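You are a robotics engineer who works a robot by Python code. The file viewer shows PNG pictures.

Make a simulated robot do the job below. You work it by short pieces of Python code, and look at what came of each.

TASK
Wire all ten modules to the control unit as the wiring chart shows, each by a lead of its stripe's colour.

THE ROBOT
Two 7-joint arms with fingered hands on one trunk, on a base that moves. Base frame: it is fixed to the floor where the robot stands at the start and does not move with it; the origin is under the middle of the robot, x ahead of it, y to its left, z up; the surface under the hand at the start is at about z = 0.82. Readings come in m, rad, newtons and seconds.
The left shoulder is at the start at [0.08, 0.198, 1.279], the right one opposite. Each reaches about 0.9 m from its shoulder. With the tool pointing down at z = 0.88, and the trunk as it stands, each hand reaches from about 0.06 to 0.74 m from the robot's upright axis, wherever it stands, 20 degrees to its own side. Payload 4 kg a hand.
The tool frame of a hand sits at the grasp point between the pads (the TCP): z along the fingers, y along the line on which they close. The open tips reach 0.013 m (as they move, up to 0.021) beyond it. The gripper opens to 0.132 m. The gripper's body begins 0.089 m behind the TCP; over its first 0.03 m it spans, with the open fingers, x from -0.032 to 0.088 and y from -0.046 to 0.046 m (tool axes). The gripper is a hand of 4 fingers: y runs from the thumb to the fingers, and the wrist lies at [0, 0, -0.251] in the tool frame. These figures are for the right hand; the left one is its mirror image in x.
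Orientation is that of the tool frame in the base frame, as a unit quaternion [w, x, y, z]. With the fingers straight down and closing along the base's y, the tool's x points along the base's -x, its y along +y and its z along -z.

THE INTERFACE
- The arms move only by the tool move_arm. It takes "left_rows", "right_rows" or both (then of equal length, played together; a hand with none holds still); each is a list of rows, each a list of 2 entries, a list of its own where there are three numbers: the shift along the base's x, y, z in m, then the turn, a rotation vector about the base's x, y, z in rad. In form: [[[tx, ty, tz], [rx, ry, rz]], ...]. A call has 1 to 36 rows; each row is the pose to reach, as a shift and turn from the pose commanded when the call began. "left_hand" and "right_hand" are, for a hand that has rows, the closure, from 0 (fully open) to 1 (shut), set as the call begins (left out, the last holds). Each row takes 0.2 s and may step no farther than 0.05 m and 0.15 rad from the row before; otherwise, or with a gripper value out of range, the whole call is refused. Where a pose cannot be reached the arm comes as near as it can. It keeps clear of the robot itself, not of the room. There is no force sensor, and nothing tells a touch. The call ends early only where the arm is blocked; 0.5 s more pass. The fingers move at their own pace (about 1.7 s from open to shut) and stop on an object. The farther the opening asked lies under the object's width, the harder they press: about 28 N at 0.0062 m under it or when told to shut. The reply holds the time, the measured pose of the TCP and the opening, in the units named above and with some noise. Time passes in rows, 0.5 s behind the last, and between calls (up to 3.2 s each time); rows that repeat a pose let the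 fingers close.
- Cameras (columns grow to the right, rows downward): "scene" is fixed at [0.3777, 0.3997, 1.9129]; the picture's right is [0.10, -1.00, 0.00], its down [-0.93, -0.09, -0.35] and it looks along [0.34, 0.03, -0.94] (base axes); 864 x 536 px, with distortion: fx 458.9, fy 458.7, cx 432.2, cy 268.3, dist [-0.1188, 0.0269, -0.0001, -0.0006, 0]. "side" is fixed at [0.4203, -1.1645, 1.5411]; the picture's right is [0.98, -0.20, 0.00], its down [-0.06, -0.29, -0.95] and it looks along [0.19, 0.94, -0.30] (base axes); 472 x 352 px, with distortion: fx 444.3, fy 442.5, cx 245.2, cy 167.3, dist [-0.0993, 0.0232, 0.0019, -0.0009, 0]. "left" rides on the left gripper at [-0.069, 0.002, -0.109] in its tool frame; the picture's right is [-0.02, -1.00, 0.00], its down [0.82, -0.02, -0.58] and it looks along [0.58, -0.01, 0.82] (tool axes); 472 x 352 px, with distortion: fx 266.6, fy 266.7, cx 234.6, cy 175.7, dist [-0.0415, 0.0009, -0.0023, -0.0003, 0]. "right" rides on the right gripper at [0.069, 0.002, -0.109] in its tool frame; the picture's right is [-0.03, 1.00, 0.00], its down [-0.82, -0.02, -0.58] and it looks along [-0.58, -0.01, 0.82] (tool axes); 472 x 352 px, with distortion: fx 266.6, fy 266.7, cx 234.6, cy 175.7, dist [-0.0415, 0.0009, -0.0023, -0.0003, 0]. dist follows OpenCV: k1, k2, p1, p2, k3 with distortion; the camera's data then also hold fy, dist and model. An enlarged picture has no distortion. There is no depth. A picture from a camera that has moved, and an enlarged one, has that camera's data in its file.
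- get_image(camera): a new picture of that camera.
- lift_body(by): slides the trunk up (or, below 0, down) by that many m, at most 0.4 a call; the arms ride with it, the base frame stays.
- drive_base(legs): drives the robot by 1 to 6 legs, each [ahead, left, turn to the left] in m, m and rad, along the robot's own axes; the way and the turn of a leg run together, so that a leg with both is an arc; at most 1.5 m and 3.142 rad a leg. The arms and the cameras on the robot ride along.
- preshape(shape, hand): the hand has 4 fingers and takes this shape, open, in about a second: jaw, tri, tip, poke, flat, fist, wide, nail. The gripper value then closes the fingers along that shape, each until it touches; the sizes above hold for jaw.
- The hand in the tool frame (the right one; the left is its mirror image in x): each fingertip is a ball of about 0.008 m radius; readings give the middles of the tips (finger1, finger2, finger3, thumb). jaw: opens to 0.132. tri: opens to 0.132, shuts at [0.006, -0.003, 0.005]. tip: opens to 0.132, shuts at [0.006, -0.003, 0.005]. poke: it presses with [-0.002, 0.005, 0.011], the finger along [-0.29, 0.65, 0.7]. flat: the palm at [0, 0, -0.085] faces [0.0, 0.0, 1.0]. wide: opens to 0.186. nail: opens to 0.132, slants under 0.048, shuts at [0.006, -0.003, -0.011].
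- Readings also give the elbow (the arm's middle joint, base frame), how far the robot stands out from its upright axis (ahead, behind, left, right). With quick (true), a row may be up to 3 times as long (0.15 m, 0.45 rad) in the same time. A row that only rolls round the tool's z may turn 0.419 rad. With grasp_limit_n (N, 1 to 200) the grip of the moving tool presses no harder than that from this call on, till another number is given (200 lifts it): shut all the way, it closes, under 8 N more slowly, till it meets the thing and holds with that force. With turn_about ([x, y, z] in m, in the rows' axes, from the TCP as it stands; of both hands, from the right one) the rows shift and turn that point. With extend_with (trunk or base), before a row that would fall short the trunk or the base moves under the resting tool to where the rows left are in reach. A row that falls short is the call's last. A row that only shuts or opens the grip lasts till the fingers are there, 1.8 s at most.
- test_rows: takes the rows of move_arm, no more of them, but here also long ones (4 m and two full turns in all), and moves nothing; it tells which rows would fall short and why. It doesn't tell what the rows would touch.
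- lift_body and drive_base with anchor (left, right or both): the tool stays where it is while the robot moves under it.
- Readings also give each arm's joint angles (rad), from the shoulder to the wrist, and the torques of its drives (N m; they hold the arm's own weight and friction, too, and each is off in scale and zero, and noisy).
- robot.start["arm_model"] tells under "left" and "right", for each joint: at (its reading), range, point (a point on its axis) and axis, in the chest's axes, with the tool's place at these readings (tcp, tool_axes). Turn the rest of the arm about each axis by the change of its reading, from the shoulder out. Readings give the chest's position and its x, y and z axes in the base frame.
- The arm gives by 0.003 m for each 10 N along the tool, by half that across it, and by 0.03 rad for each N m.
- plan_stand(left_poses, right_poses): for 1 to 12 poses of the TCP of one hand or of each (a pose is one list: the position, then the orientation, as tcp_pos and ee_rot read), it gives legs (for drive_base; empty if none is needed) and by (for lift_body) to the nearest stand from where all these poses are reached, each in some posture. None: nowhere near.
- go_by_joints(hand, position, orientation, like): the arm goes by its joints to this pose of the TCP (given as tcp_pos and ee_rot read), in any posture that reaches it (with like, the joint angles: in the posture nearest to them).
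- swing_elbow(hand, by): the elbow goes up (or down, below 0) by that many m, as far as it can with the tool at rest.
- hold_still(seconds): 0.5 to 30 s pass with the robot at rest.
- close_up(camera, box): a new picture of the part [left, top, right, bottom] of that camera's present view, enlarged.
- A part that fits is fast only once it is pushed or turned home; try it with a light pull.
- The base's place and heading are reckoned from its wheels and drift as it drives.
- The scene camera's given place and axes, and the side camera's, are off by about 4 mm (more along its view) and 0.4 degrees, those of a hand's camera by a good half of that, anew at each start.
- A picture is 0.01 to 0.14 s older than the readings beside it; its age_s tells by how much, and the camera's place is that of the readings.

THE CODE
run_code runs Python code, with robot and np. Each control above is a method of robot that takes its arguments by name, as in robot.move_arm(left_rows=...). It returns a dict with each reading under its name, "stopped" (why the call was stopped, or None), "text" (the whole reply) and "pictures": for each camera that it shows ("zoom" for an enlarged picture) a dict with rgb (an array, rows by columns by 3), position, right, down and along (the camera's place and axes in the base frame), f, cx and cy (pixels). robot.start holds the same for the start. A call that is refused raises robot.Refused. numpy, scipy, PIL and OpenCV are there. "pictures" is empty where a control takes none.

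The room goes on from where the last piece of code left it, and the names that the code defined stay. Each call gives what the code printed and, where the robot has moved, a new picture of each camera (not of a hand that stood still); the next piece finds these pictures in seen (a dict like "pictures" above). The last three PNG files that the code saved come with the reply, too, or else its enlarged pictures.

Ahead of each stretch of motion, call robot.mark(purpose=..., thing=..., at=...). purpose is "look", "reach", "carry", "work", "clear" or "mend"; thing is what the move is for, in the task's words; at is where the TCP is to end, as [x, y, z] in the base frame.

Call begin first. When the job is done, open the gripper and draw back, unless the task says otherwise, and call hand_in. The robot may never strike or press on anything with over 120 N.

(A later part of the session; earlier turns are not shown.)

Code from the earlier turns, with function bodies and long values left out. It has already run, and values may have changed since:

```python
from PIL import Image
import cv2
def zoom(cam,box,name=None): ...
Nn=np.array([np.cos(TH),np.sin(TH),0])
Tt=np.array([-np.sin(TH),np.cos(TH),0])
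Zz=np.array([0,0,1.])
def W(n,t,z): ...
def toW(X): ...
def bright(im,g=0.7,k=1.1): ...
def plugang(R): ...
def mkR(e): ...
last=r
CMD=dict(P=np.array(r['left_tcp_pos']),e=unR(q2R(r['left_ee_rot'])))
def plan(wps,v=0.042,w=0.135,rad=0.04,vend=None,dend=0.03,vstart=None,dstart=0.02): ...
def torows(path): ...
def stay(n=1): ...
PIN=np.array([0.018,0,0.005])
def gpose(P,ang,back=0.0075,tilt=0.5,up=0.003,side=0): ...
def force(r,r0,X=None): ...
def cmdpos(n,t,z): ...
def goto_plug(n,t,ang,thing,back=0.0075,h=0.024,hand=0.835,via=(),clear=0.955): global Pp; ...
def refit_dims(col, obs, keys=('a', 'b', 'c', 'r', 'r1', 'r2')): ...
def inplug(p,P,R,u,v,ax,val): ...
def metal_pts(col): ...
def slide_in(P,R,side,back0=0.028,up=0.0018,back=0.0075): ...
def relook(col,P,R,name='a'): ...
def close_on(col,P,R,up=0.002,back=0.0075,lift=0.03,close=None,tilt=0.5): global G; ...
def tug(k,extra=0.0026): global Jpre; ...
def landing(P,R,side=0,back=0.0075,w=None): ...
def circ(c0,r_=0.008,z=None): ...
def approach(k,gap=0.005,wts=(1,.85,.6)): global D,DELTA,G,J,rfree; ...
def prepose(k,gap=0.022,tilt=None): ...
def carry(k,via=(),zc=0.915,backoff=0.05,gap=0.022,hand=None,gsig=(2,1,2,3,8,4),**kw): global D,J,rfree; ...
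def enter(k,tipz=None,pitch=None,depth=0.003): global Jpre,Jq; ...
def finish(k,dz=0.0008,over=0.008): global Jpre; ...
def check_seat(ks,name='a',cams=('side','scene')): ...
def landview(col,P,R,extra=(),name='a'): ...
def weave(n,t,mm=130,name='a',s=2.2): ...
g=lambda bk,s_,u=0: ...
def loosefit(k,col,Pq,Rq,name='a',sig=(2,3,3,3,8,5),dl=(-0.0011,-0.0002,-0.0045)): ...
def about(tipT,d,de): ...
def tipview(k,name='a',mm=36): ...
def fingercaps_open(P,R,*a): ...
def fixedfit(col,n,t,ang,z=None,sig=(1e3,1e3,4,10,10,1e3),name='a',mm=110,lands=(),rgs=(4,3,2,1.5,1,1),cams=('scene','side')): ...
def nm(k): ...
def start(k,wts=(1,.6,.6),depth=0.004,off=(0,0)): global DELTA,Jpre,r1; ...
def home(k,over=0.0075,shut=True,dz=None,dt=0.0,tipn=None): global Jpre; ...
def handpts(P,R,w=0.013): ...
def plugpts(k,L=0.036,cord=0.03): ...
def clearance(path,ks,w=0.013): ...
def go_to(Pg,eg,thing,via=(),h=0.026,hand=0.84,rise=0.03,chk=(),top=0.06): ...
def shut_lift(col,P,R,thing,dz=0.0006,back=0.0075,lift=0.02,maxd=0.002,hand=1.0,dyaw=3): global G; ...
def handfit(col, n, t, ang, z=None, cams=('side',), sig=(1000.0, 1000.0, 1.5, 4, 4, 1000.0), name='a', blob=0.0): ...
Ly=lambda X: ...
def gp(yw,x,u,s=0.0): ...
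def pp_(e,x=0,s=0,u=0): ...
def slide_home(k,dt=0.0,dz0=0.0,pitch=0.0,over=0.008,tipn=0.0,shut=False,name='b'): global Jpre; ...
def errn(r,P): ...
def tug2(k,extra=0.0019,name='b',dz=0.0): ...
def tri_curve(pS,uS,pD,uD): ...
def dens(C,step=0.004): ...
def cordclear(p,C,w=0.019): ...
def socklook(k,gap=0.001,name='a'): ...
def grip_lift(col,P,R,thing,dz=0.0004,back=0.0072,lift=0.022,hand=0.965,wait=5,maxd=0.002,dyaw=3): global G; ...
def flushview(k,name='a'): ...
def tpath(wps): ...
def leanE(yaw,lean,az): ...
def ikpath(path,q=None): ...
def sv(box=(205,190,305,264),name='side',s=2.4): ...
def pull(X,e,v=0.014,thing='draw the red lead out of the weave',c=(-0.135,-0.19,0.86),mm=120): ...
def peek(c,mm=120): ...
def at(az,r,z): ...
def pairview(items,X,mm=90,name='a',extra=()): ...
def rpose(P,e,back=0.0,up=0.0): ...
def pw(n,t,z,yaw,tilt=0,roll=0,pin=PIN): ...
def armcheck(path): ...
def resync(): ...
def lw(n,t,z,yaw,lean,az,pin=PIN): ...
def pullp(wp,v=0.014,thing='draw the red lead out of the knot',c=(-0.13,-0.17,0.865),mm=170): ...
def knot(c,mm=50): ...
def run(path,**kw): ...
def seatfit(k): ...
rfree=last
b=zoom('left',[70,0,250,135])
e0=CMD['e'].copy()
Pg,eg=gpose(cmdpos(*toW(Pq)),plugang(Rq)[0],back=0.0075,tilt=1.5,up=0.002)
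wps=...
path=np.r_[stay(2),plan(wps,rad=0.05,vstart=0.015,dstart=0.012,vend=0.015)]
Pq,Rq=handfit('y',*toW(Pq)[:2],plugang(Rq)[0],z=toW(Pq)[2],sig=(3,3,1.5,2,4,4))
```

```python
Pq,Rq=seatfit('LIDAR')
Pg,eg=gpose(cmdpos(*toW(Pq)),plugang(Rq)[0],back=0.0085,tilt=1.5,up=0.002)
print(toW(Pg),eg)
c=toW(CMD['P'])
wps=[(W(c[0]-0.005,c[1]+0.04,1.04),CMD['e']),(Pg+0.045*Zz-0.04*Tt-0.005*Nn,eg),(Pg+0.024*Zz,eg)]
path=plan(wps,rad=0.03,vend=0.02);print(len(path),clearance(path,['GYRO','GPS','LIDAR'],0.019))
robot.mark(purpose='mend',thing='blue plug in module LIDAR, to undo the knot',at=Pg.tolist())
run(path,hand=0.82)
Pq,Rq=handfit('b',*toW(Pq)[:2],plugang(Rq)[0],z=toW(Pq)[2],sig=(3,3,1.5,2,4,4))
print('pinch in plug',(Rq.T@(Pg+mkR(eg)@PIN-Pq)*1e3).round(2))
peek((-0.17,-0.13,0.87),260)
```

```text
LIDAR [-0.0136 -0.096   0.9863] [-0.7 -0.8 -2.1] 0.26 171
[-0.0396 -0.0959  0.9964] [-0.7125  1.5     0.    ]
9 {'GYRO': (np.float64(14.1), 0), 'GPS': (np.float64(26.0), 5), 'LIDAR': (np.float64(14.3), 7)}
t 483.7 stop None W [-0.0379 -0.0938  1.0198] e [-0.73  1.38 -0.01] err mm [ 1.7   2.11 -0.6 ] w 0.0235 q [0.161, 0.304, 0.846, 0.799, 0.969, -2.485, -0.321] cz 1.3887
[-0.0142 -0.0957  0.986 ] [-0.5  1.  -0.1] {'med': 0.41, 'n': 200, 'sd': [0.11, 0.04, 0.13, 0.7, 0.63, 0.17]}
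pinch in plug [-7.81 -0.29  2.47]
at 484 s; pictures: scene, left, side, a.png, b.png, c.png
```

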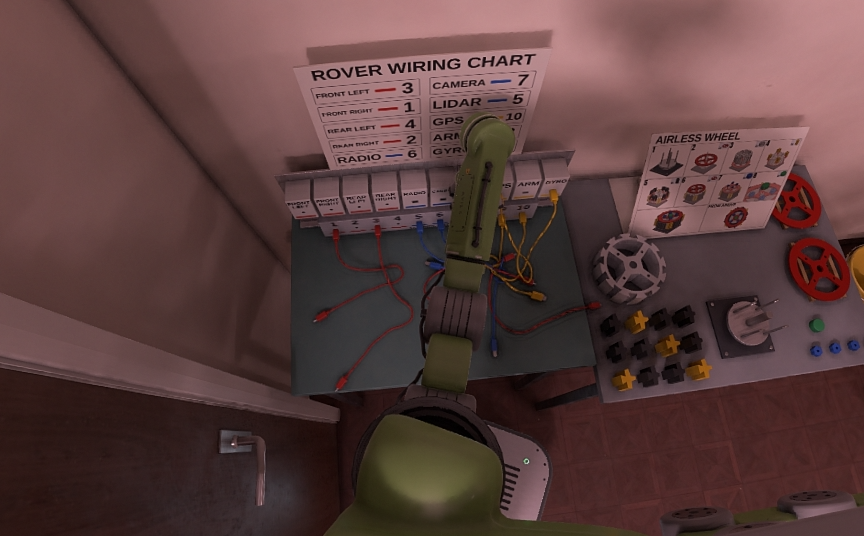

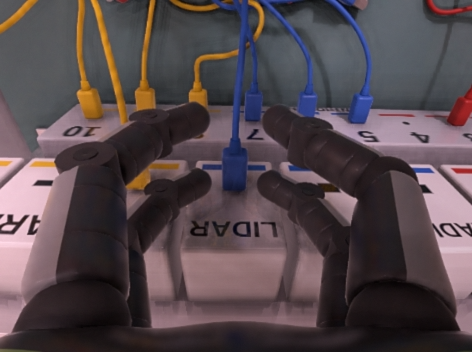

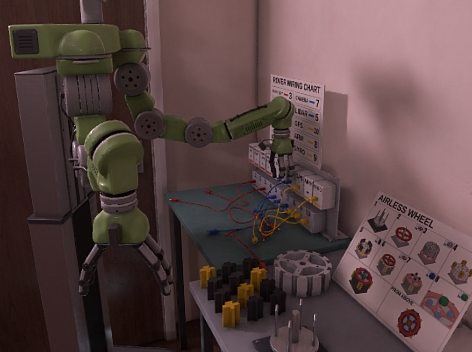

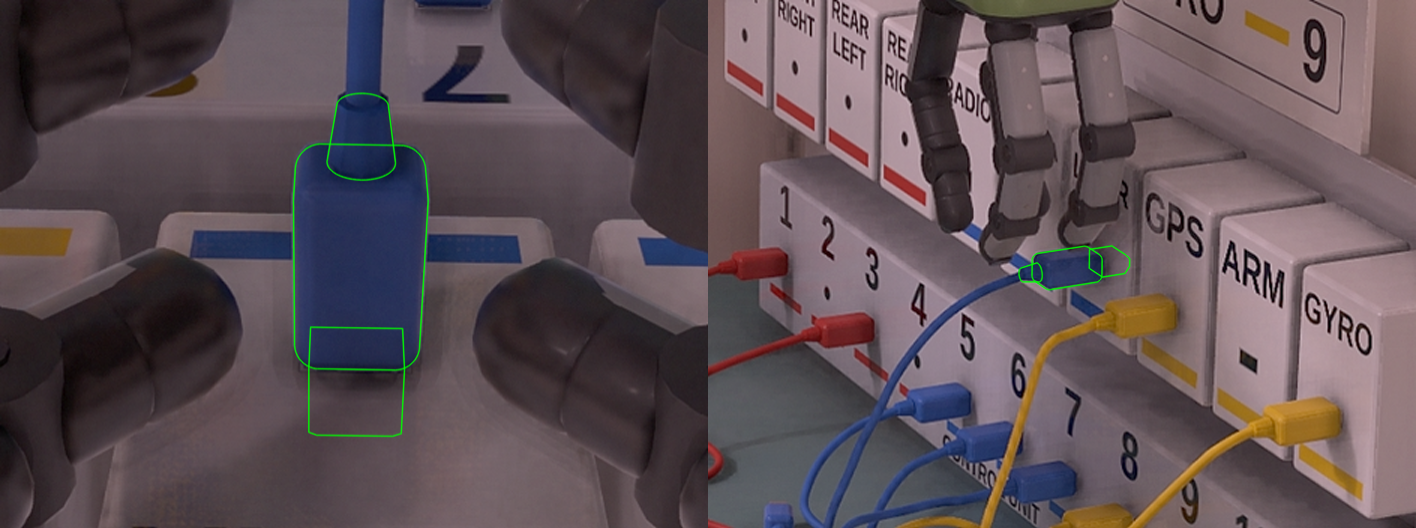

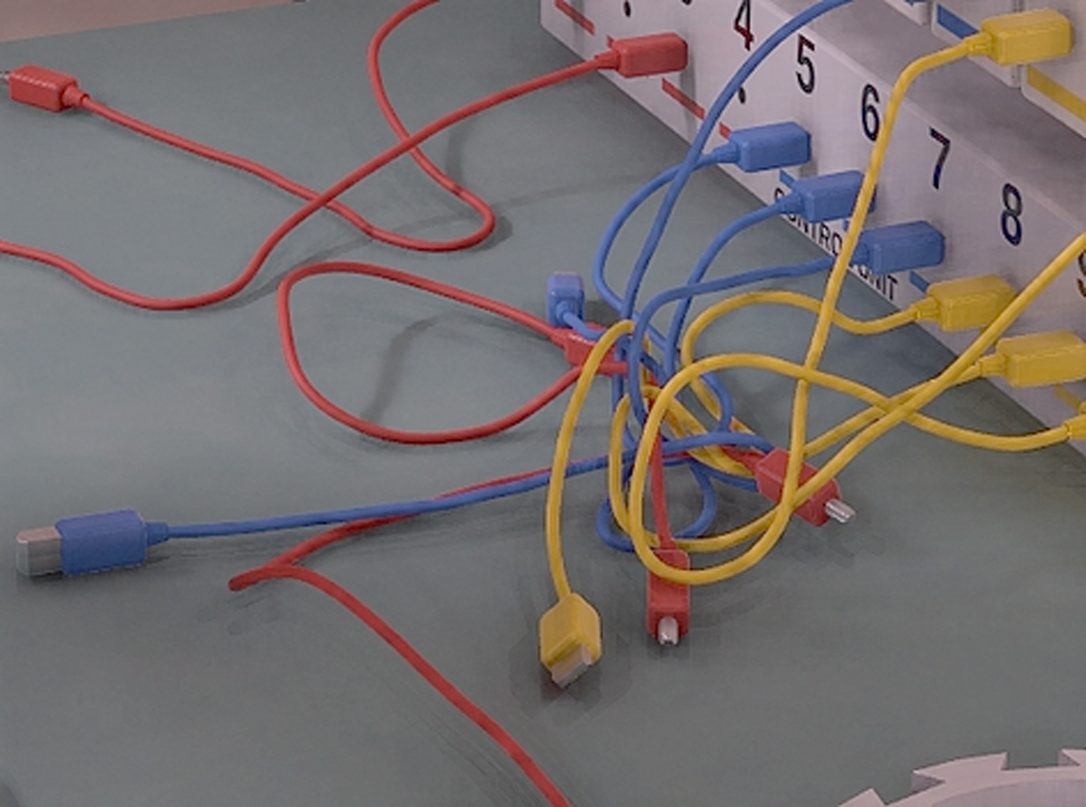

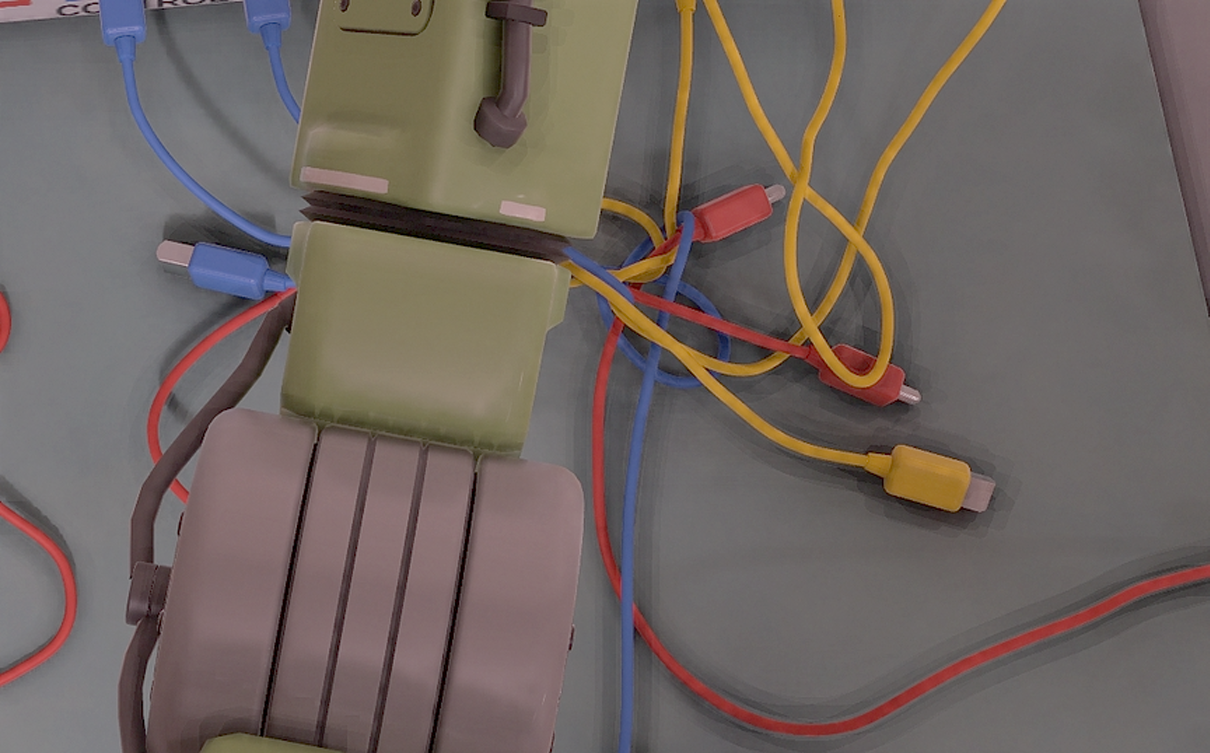

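```python
knot((-0.122,-0.165,0.865),50)
b=zoom('left',[170,0,330,120]);Image.fromarray(cv2.resize(bright(b['rgb'],.55),None,fx=2.0,fy=2.0,interpolation=cv2.INTER_CUBIC)).save('a.png')
```

```text
at 484 s; pictures: b.png, c.png, a.png
```

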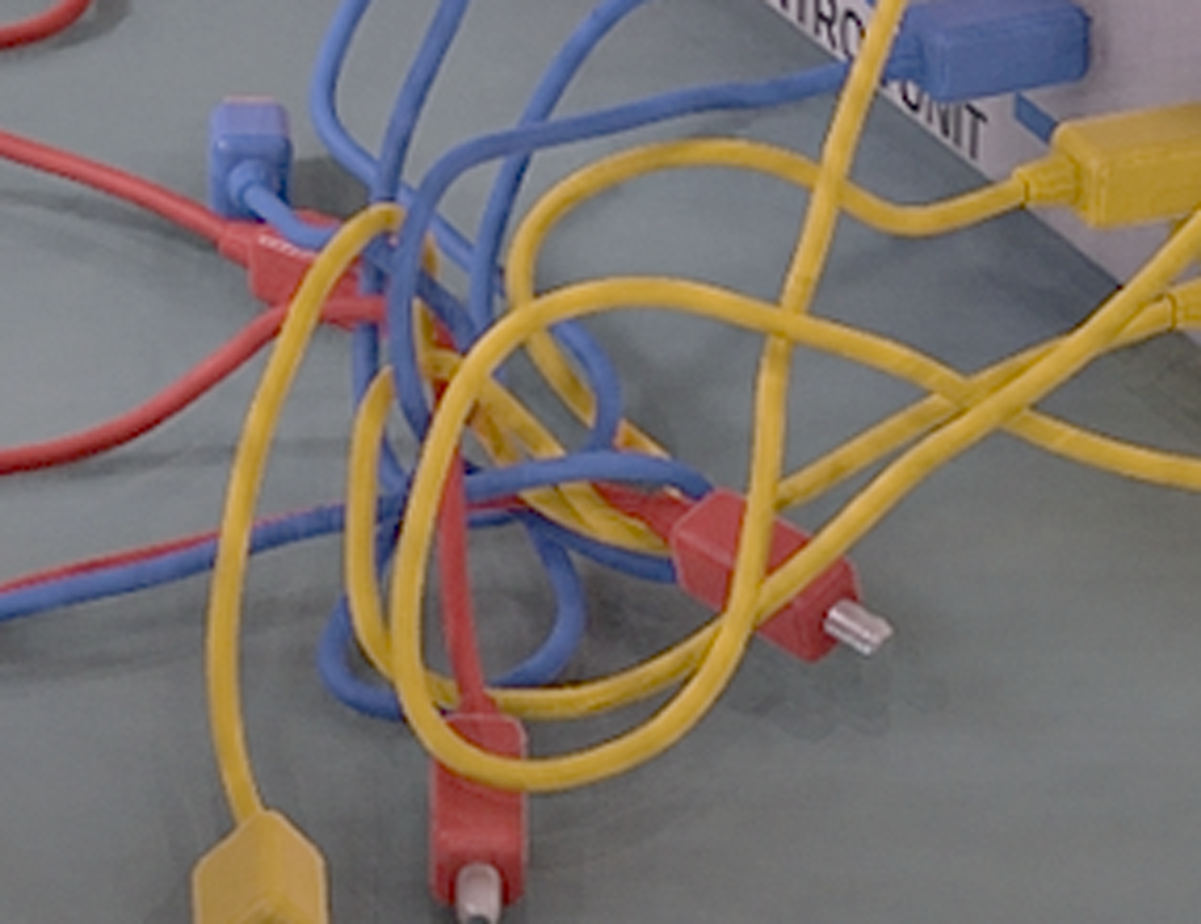

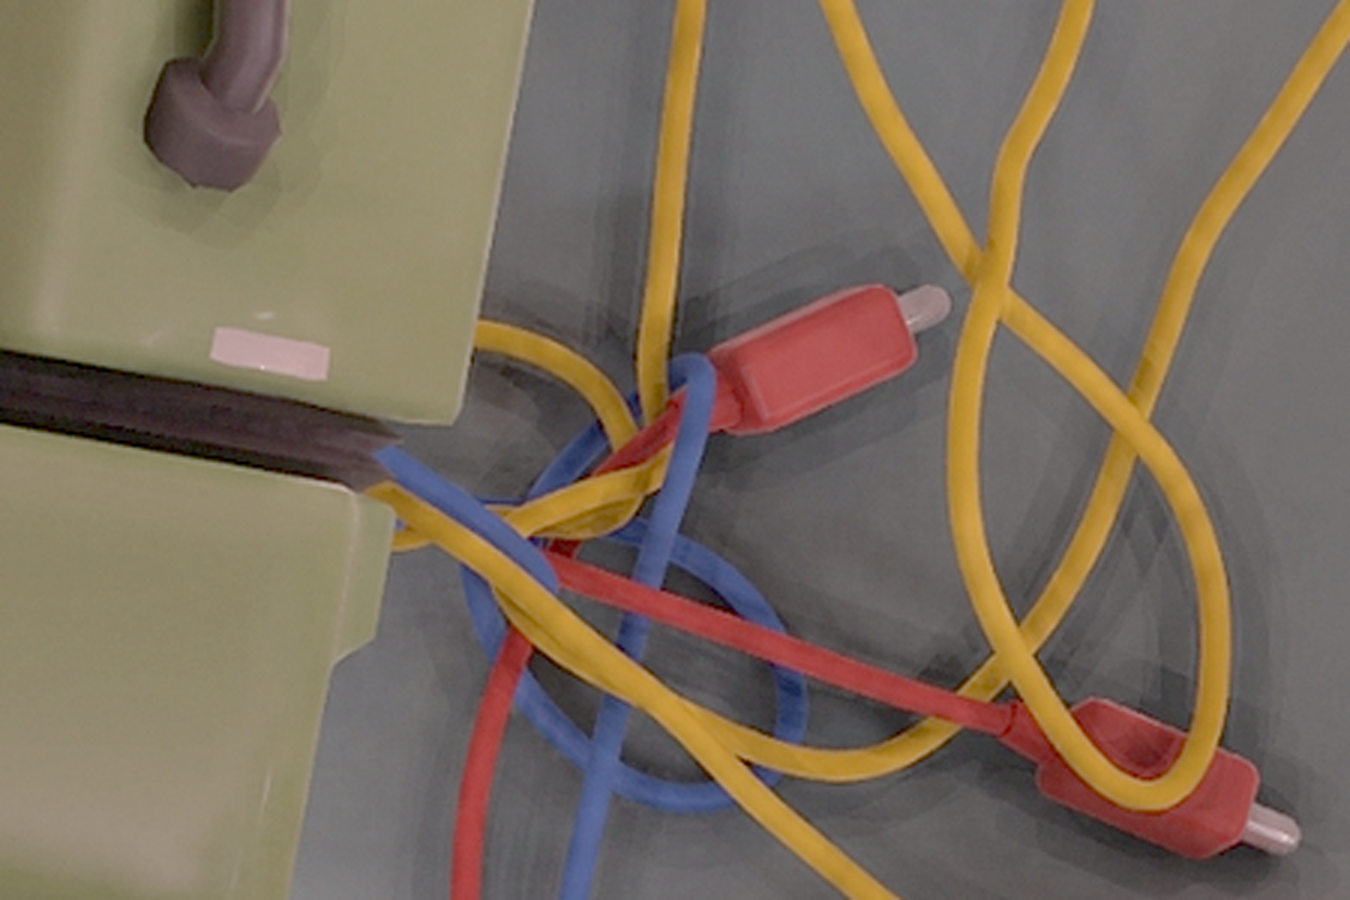

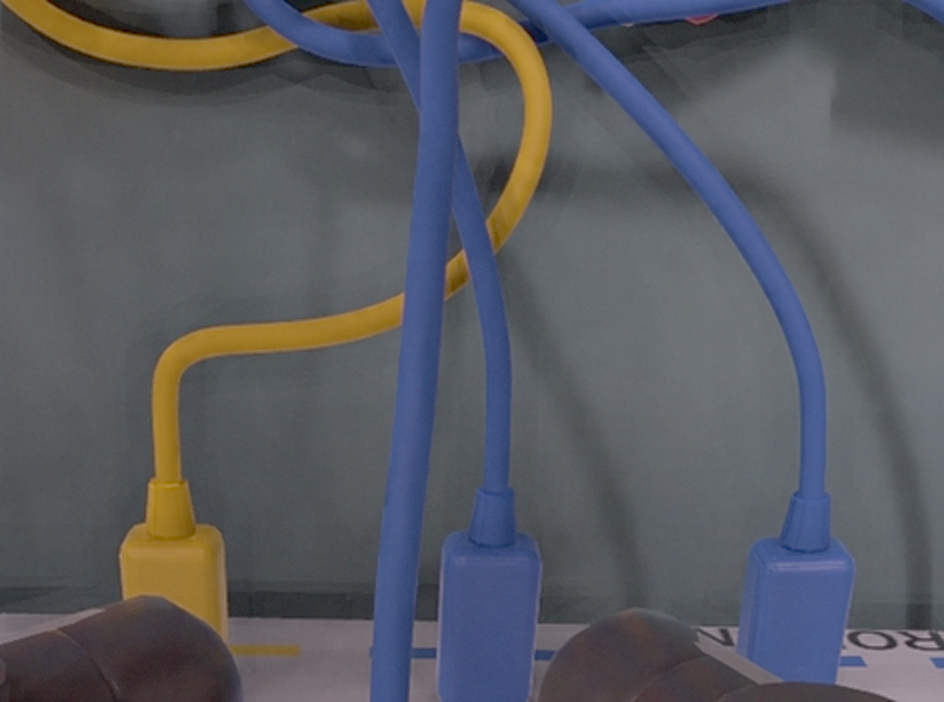

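```python
robot.mark(purpose='mend',thing='draw the blue plug out of module LIDAR',at=(Pg-0.025*Nn).tolist())
rfree=run(np.r_[plan([(Pg,eg)],v=0.012)])
r=run(stay(5),hand=1.0);print(r['left_fingertips'])
r=run(plan([(Pg-0.024*Nn,eg)],v=0.006));print(force(r,rfree),r['left_fingertips'])
wps=[pw(-0.075,-0.05,1.0,25),pw(-0.125,0.035,0.95,75),pw(-0.15,0.06,0.89,92)]
path=plan(wps,v=0.038);print(len(path),armcheck(path)[-1].round(3))
robot.mark(purpose='mend',thing='lay the blue plug aside at the left',at=path[-1,:3].tolist())
r=run(path,hand=0.965);print(r['left_fingertips'])
peek((-0.14,-0.06,0.88),240)
```

```text
t 484.8 stop None W [-0.0397 -0.0945  0.9956] e [-0.73  1.38 -0.01] err mm [-0.07  1.44 -0.8 ] w 0.0235 q [0.159, 0.3, 0.78, 0.827, 0.909, -2.407, -0.379] cz 1.3887
t 486.8 stop None W [-0.0398 -0.0944  0.9952] e [-0.73  1.38 -0.01] err mm [-0.17  1.46 -1.2 ] w 0.0015 q [0.159, 0.298, 0.782, 0.827, 0.909, -2.407, -0.379] cz 1.3887
[[-0.0183, 0.003, 0.0037], [0.0184, 0.0126, 0.0048], [0.0178, -0.0129, 0.0051], [-0.0192, -0.0047, 0.0038]]
t 488.7 stop None W [-0.0635 -0.0952  0.9957] e [-0.73  1.49 -0.02] err mm [ 0.12  0.69 -0.7 ] w 0.0015 q [0.143, 0.187, 0.855, 0.902, 0.962, -2.478, -0.311] cz 1.3875
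(array([-0.9,  0.1,  0.1]), 2.3) [[-0.0183, 0.003, 0.0037], [0.0184, 0.0126, 0.0048], [0.0178, -0.0129, 0.0051], [-0.0192, -0.0047, 0.0038]]
15 [ 0.027  0.173 -0.158]
t 492.2 stop None W [-0.1482  0.042   0.897 ] e [92.2  -0.07  0.09] err mm [ 0.53  0.22 -1.6 ] w 0.0048 q [0.424, -0.365, 1.141, 0.949, 0.744, -2.142, 0.808] cz 1.3875
[[-0.0173, 0.0109, 0.005], [0.0181, 0.0127, 0.0061], [0.018, -0.0128, 0.0064], [-0.019, -0.0103, 0.0046]]
at 492 s; pictures: scene, left, side, b.png, c.png
```

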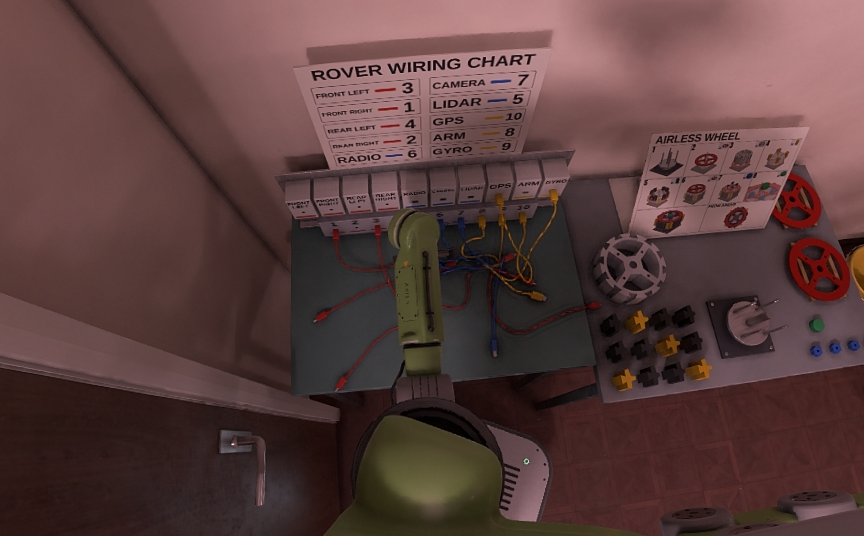

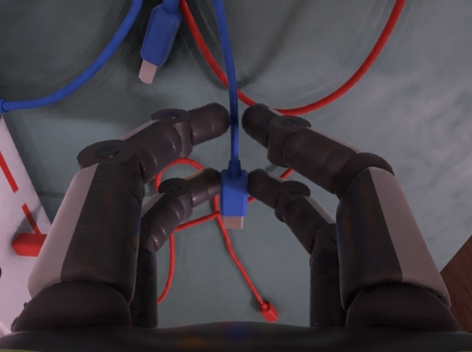

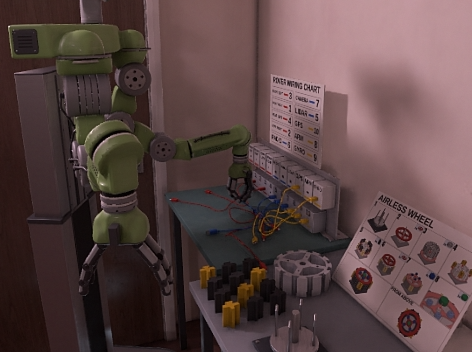

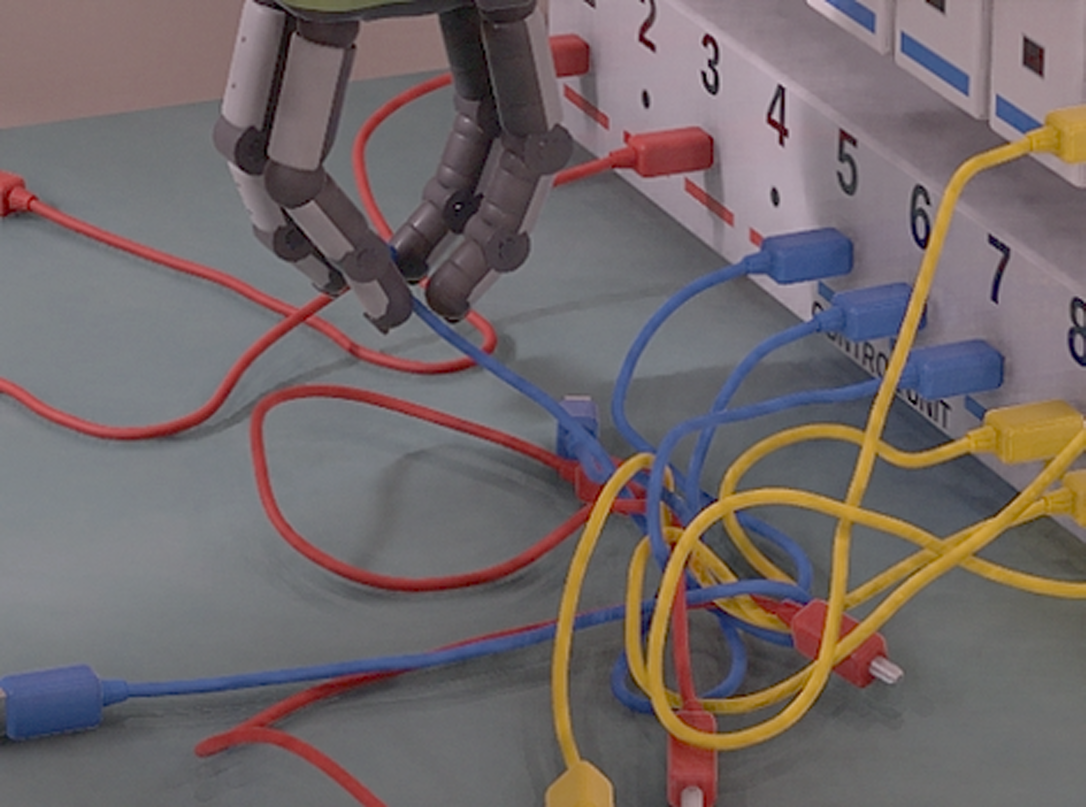

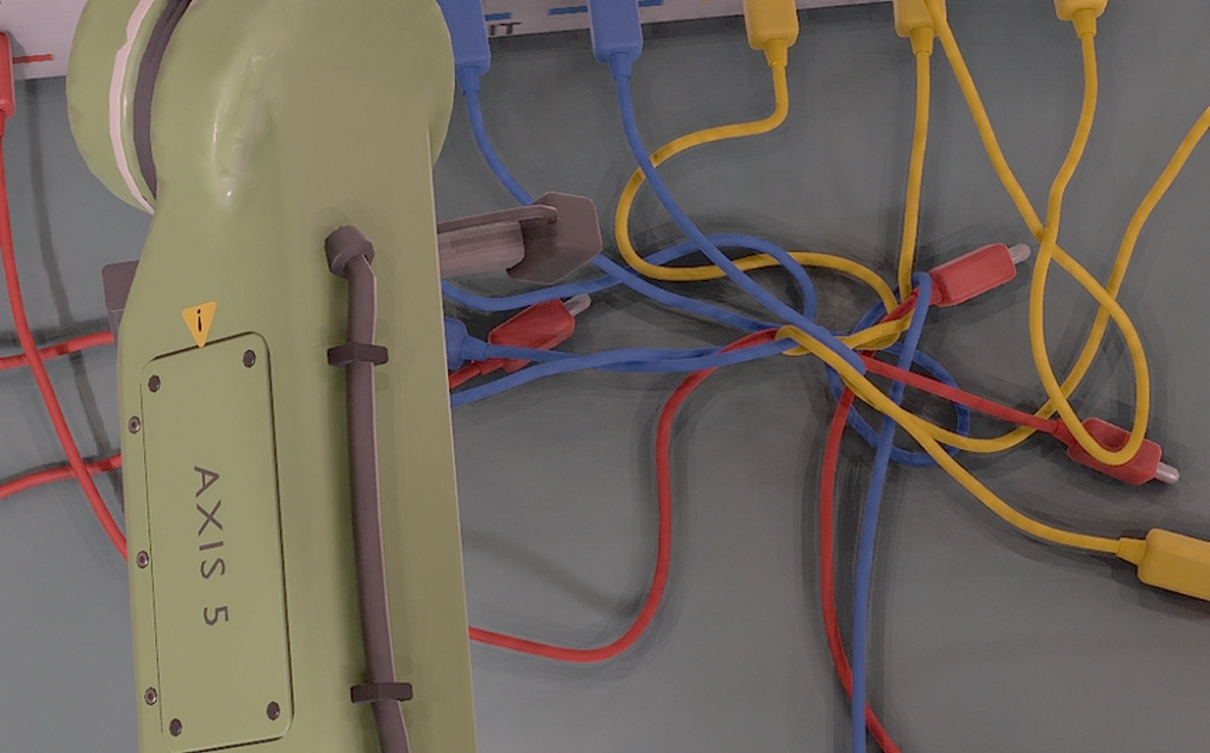

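```python
Pq,Rq=seatfit(7)
wp=pw(-0.152,0.058,0.856,93)
robot.mark(purpose='mend',thing='lay the blue plug aside at the left',at=wp[0].tolist())
run(plan([wp],v=0.015))
e0=CMD['e'].copy()
Pg,eg=gpose(cmdpos(*toW(Pq)),plugang(Rq)[0],back=0.0085,tilt=1.5,up=0.002)
print(toW(Pg),eg)
wps=[(CMD['P']+0.035*Zz,e0),pw(-0.11,-0.01,0.96,45),(Pg+0.06*Zz-0.025*Nn,eg),(Pg+0.024*Zz,eg)]
path=np.r_[stay(2),plan(wps,rad=0.04,vstart=0.015,dstart=0.012,vend=0.015)];print(len(path),clearance(np.r_[path[5:],[np.r_[Pg,eg]]],[6,8,'GPS'],0.02))
robot.mark(purpose='mend',thing='blue plug in port 7, to undo the knot',at=Pg.tolist())
run(path,hand=0.83)
Pq,Rq=handfit('b',*toW(Pq)[:2],plugang(Rq)[0],z=toW(Pq)[2],sig=(3,3,1.5,2,4,4))
print('pinch in plug',(Rq.T@(Pg+mkR(eg)@PIN-Pq)*1e3).round(2))
peek((-0.14,-0.08,0.87),260)
```

```text
7 [-0.0141 -0.0782  0.8812] [-0.7  0.4 -1.9] 0.2 158
t 493.7 stop None W [-0.1501  0.0403  0.8642] e [92.52 -0.09 -0.07] err mm [ 0.33  0.44 -0.4 ] w 0.0047 q [0.415, -0.335, 1.051, 0.934, 0.677, -2.026, 0.757] cz 1.3875
[-0.0401 -0.0781  0.8913] [-0.6556  1.5     0.    ]
21 {6: (np.float64(5.0), 16), 8: (np.float64(4.8), 16), 'GPS': (np.float64(17.9), 12)}
t 498.6 stop None W [-0.0395 -0.0777  0.9134] e [-0.62  1.5   0.09] err mm [ 0.63  0.45 -1.89] w 0.0214 q [0.192, 0.264, 0.691, 0.757, 0.698, -2.077, -0.621] cz 1.3894
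[-0.0144 -0.0778  0.8807] [-0.6  1.  -1. ] {'med': 0.52, 'n': 196, 'sd': [0.12, 0.04, 0.16, 0.69, 0.66, 0.18]}
pinch in plug [-8.14 -0.43  2.57]
at 499 s; pictures: scene, left, side, a.png, b.png, c.png
```

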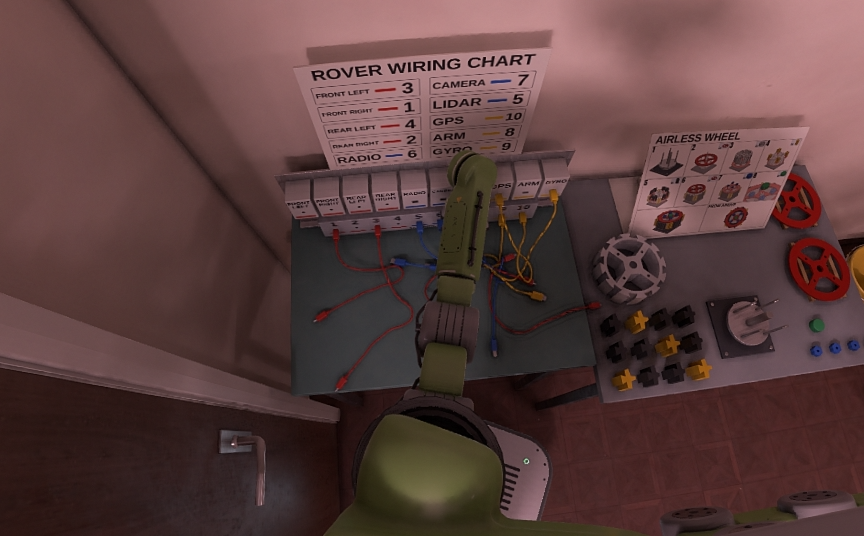

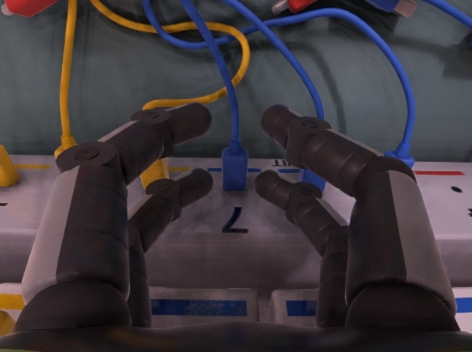

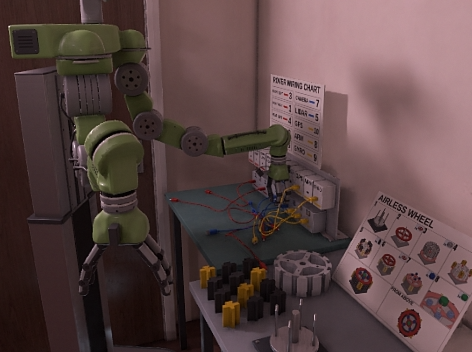

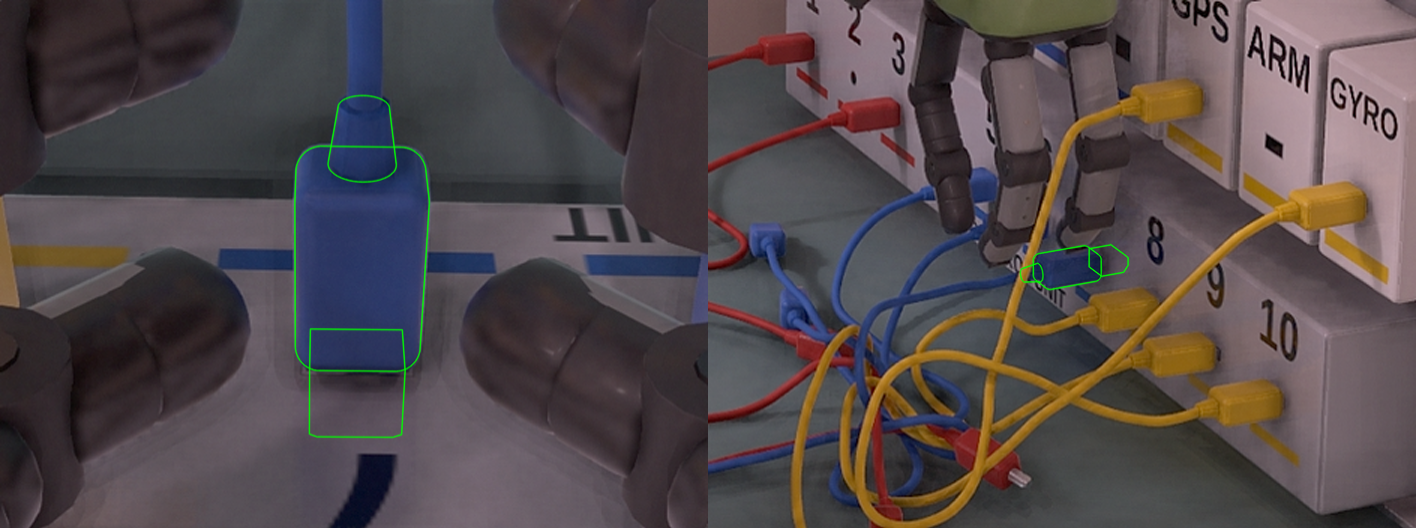

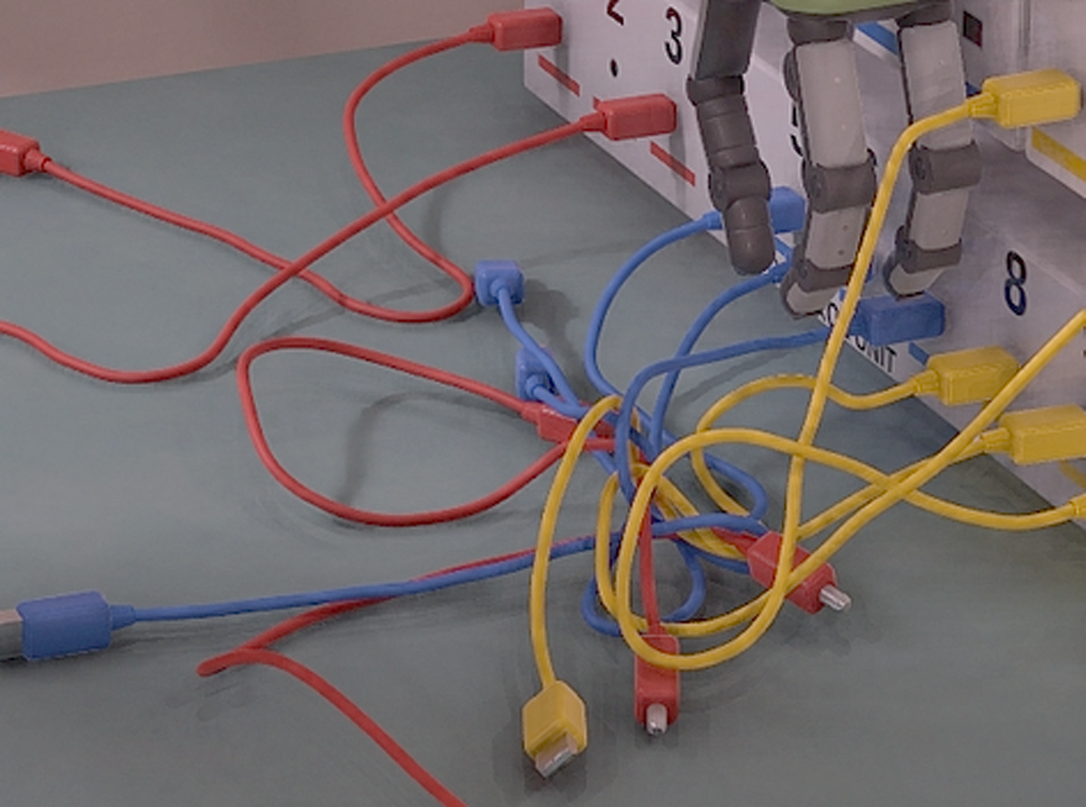

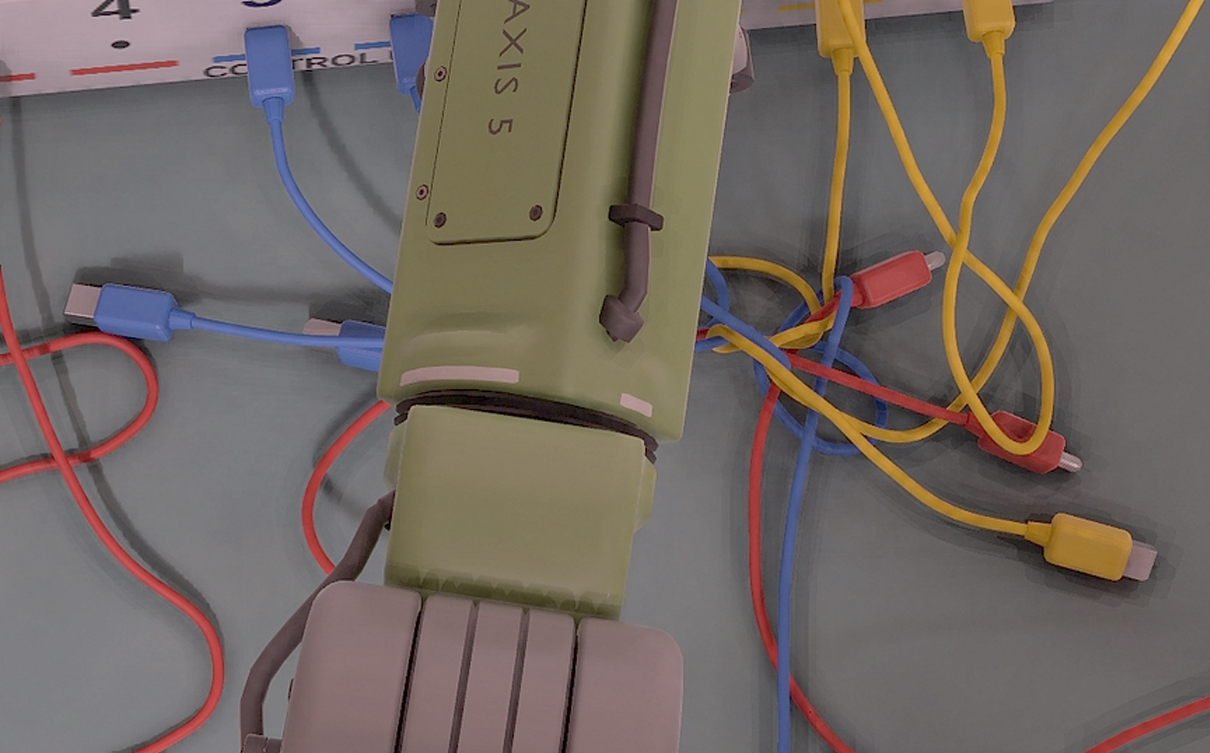

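```python
Pg=Pg+0.0004*Tt
robot.mark(purpose='mend',thing='draw the blue plug out of port 7',at=(Pg-0.025*Nn).tolist())
rfree=run(np.r_[plan([(Pg,eg)],v=0.012)])
r=run(stay(5),hand=1.0);print(r['left_fingertips'])
r=run(plan([(Pg-0.022*Nn,eg)],v=0.006));print(force(r,rfree),r['left_fingertips'])
wps=[pw(-0.07,-0.082,0.955,-15),pw(-0.135,-0.115,1.0,-75),pw(-0.215,-0.16,0.975,-135)]
path=plan(wps,v=0.035);print(len(path),armcheck(path)[-1].round(3),clearance(path,['GPS',8,6]),ikpath(path)[-1])
robot.mark(purpose='mend',thing='peel the blue lead off the knot',at=path[-1,:3].tolist())
r=run(path,hand=0.965);print(r['left_fingertips'])
peek((-0.14,-0.15,0.88),190)
```

```text
t 499.7 stop None W [-0.0396 -0.077   0.891 ] e [-0.62  1.49 -0.02] err mm [ 0.45  0.7  -0.29] w 0.0214 q [0.19, 0.281, 0.628, 0.745, 0.651, -1.99, -0.667] cz 1.3894
t 501.8 stop None W [-0.0399 -0.0768  0.8905] e [-0.62  1.49 -0.02] err mm [ 0.2   0.96 -0.79] w 0.0 q [0.19, 0.281, 0.628, 0.745, 0.651, -1.99, -0.667] cz 1.3894
[[-0.0175, 0.0079, 0.0061], [0.0179, 0.0117, 0.0045], [0.0183, -0.0125, 0.0051], [-0.0173, -0.0057, 0.006]]
t 503.5 stop None W [-0.0616 -0.0761  0.8908] e [-0.62  1.49 -0.02] err mm [ 0.5   1.61 -0.49] w 0.0 q [0.18, 0.168, 0.705, 0.817, 0.677, -2.039, -0.63] cz 1.3894
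(array([-1.7,  0. ,  1.3]), 1.9) [[-0.0175, 0.0079, 0.0061], [0.0174, 0.0116, 0.0043], [0.0183, -0.0125, 0.0051], [-0.0173, -0.0057, 0.006]]
21 [ 0.046  0.198 -0.164] {'GPS': (np.float64(25.2), 3), 8: (np.float64(19.2), 0), 6: (np.float64(19.2), 0)} (array([-0.0837, -0.1873,  0.9221,  1.3209,  1.2803, -2.8421, -2.1138]), np.float64(8.840410839989174e-06))
t 508.2 stop None W [-0.2016 -0.147   0.9828] e [-134.83   -0.21   -0.15] err mm [ 0.1   0.48 -0.8 ] w 0.0048 q [-0.087, -0.216, 0.958, 1.29, 1.197, -2.759, -2.185] cz 1.3949
[[-0.0183, 0.0103, 0.005], [0.0182, 0.0128, 0.0052], [0.0181, -0.0127, 0.0063], [-0.0181, -0.0104, 0.005]]
at 509 s; pictures: scene, left, side, b.png, c.png
```

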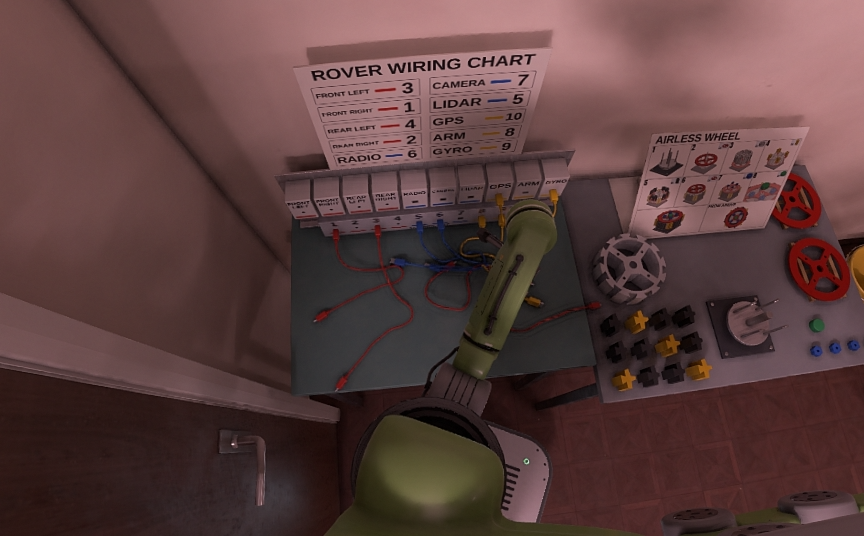

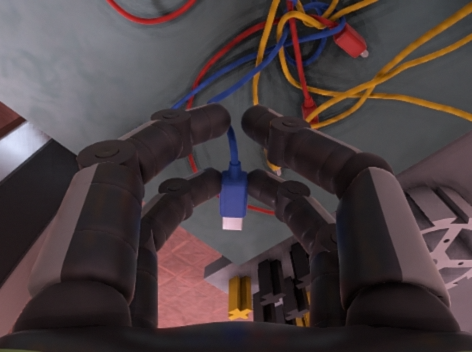

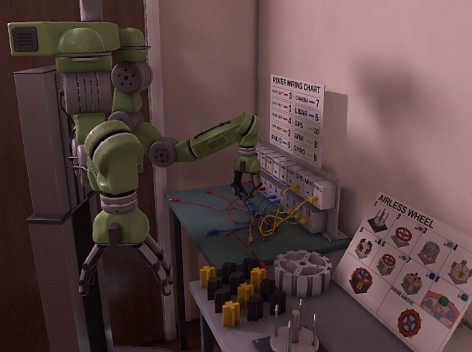

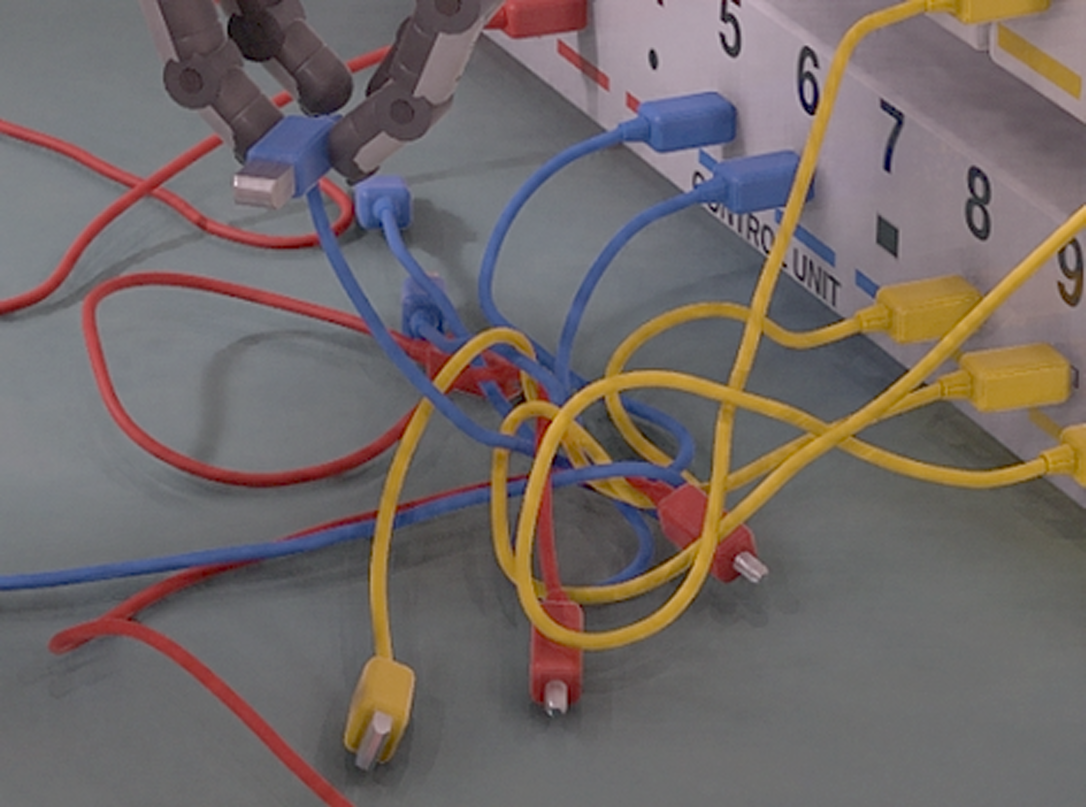

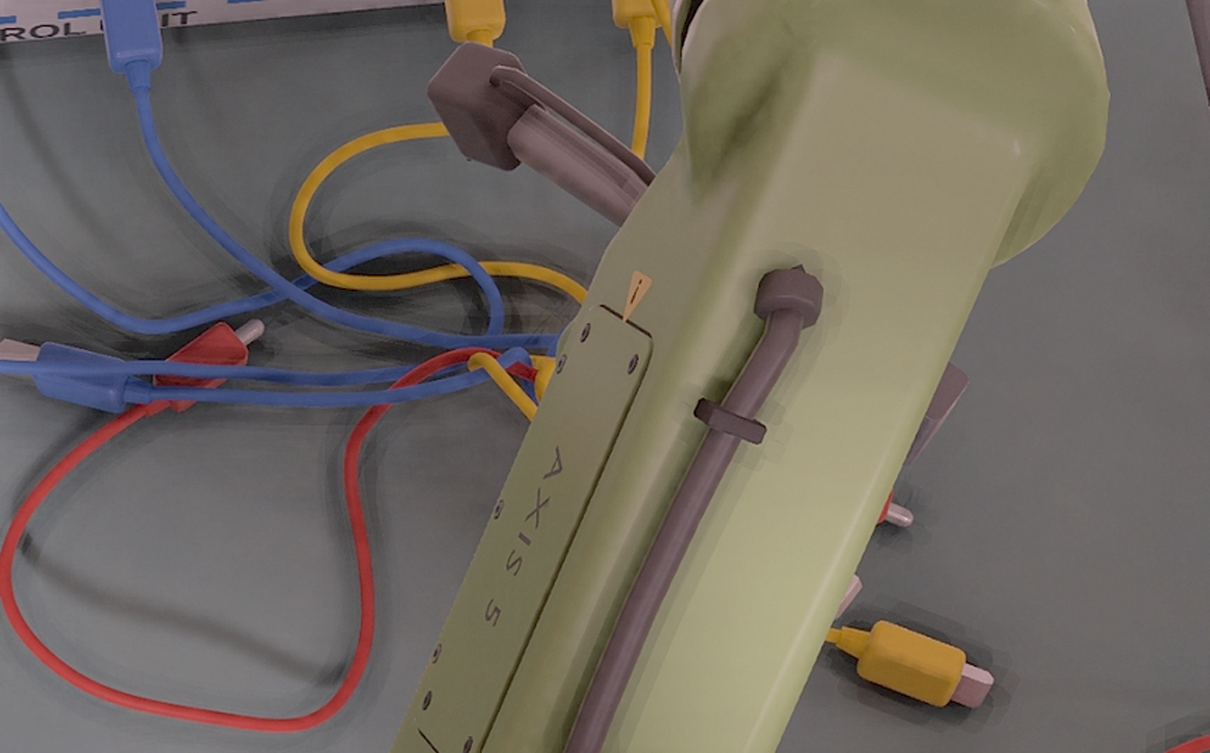

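```python
knot((-0.128,-0.155,0.868),50)
b=zoom('left',[210,0,380,127]);Image.fromarray(cv2.resize(bright(b['rgb'],.55),None,fx=2.5,fy=2.5,interpolation=cv2.INTER_CUBIC)).save('c.png')
# candidate pulling ways
for wps in ([pw(-0.30,-0.20,0.95,-150),pw(-0.42,-0.25,0.93,-155),pw(-0.56,-0.31,0.92,-155)],[pw(-0.30,-0.17,0.95,-150),pw(-0.42,-0.19,0.93,-160),pw(-0.58,-0.22,0.90,-160)]):
    path=plan(wps,v=0.03);ik_=ikpath(path);print(len(path),armcheck(path)[::4].round(3),[round(e_,4) for q_,e_ in ik_[::4]],ik_[-1][0].round(2))
    print(robot.test_rows(left_rows=torows(path))['text'].split('left fingertips')[0])
```

```text
16 [[ 0.041  0.199 -0.163]
 [ 0.023  0.213 -0.157]
 [ 0.021  0.239 -0.152]
 [ 0.042  0.252 -0.154]] [np.float64(0.0), np.float64(0.0), np.float64(0.0), np.float64(0.0)] [-1.12 -0.35  0.87  1.41  0.97 -2.48 -1.73]
every row is in reach

15 [[ 0.04   0.199 -0.163]
 [ 0.007  0.217 -0.151]
 [ 0.001  0.256 -0.136]
 [ 0.034  0.286 -0.134]] [np.float64(0.0), np.float64(0.0), np.float64(0.0), np.float64(0.0)] [-1.2  -0.62  0.79  1.72  0.92 -2.41 -1.79]
every row is in reach
at 515 s; pictures: scene, side, b.png, c.png
```

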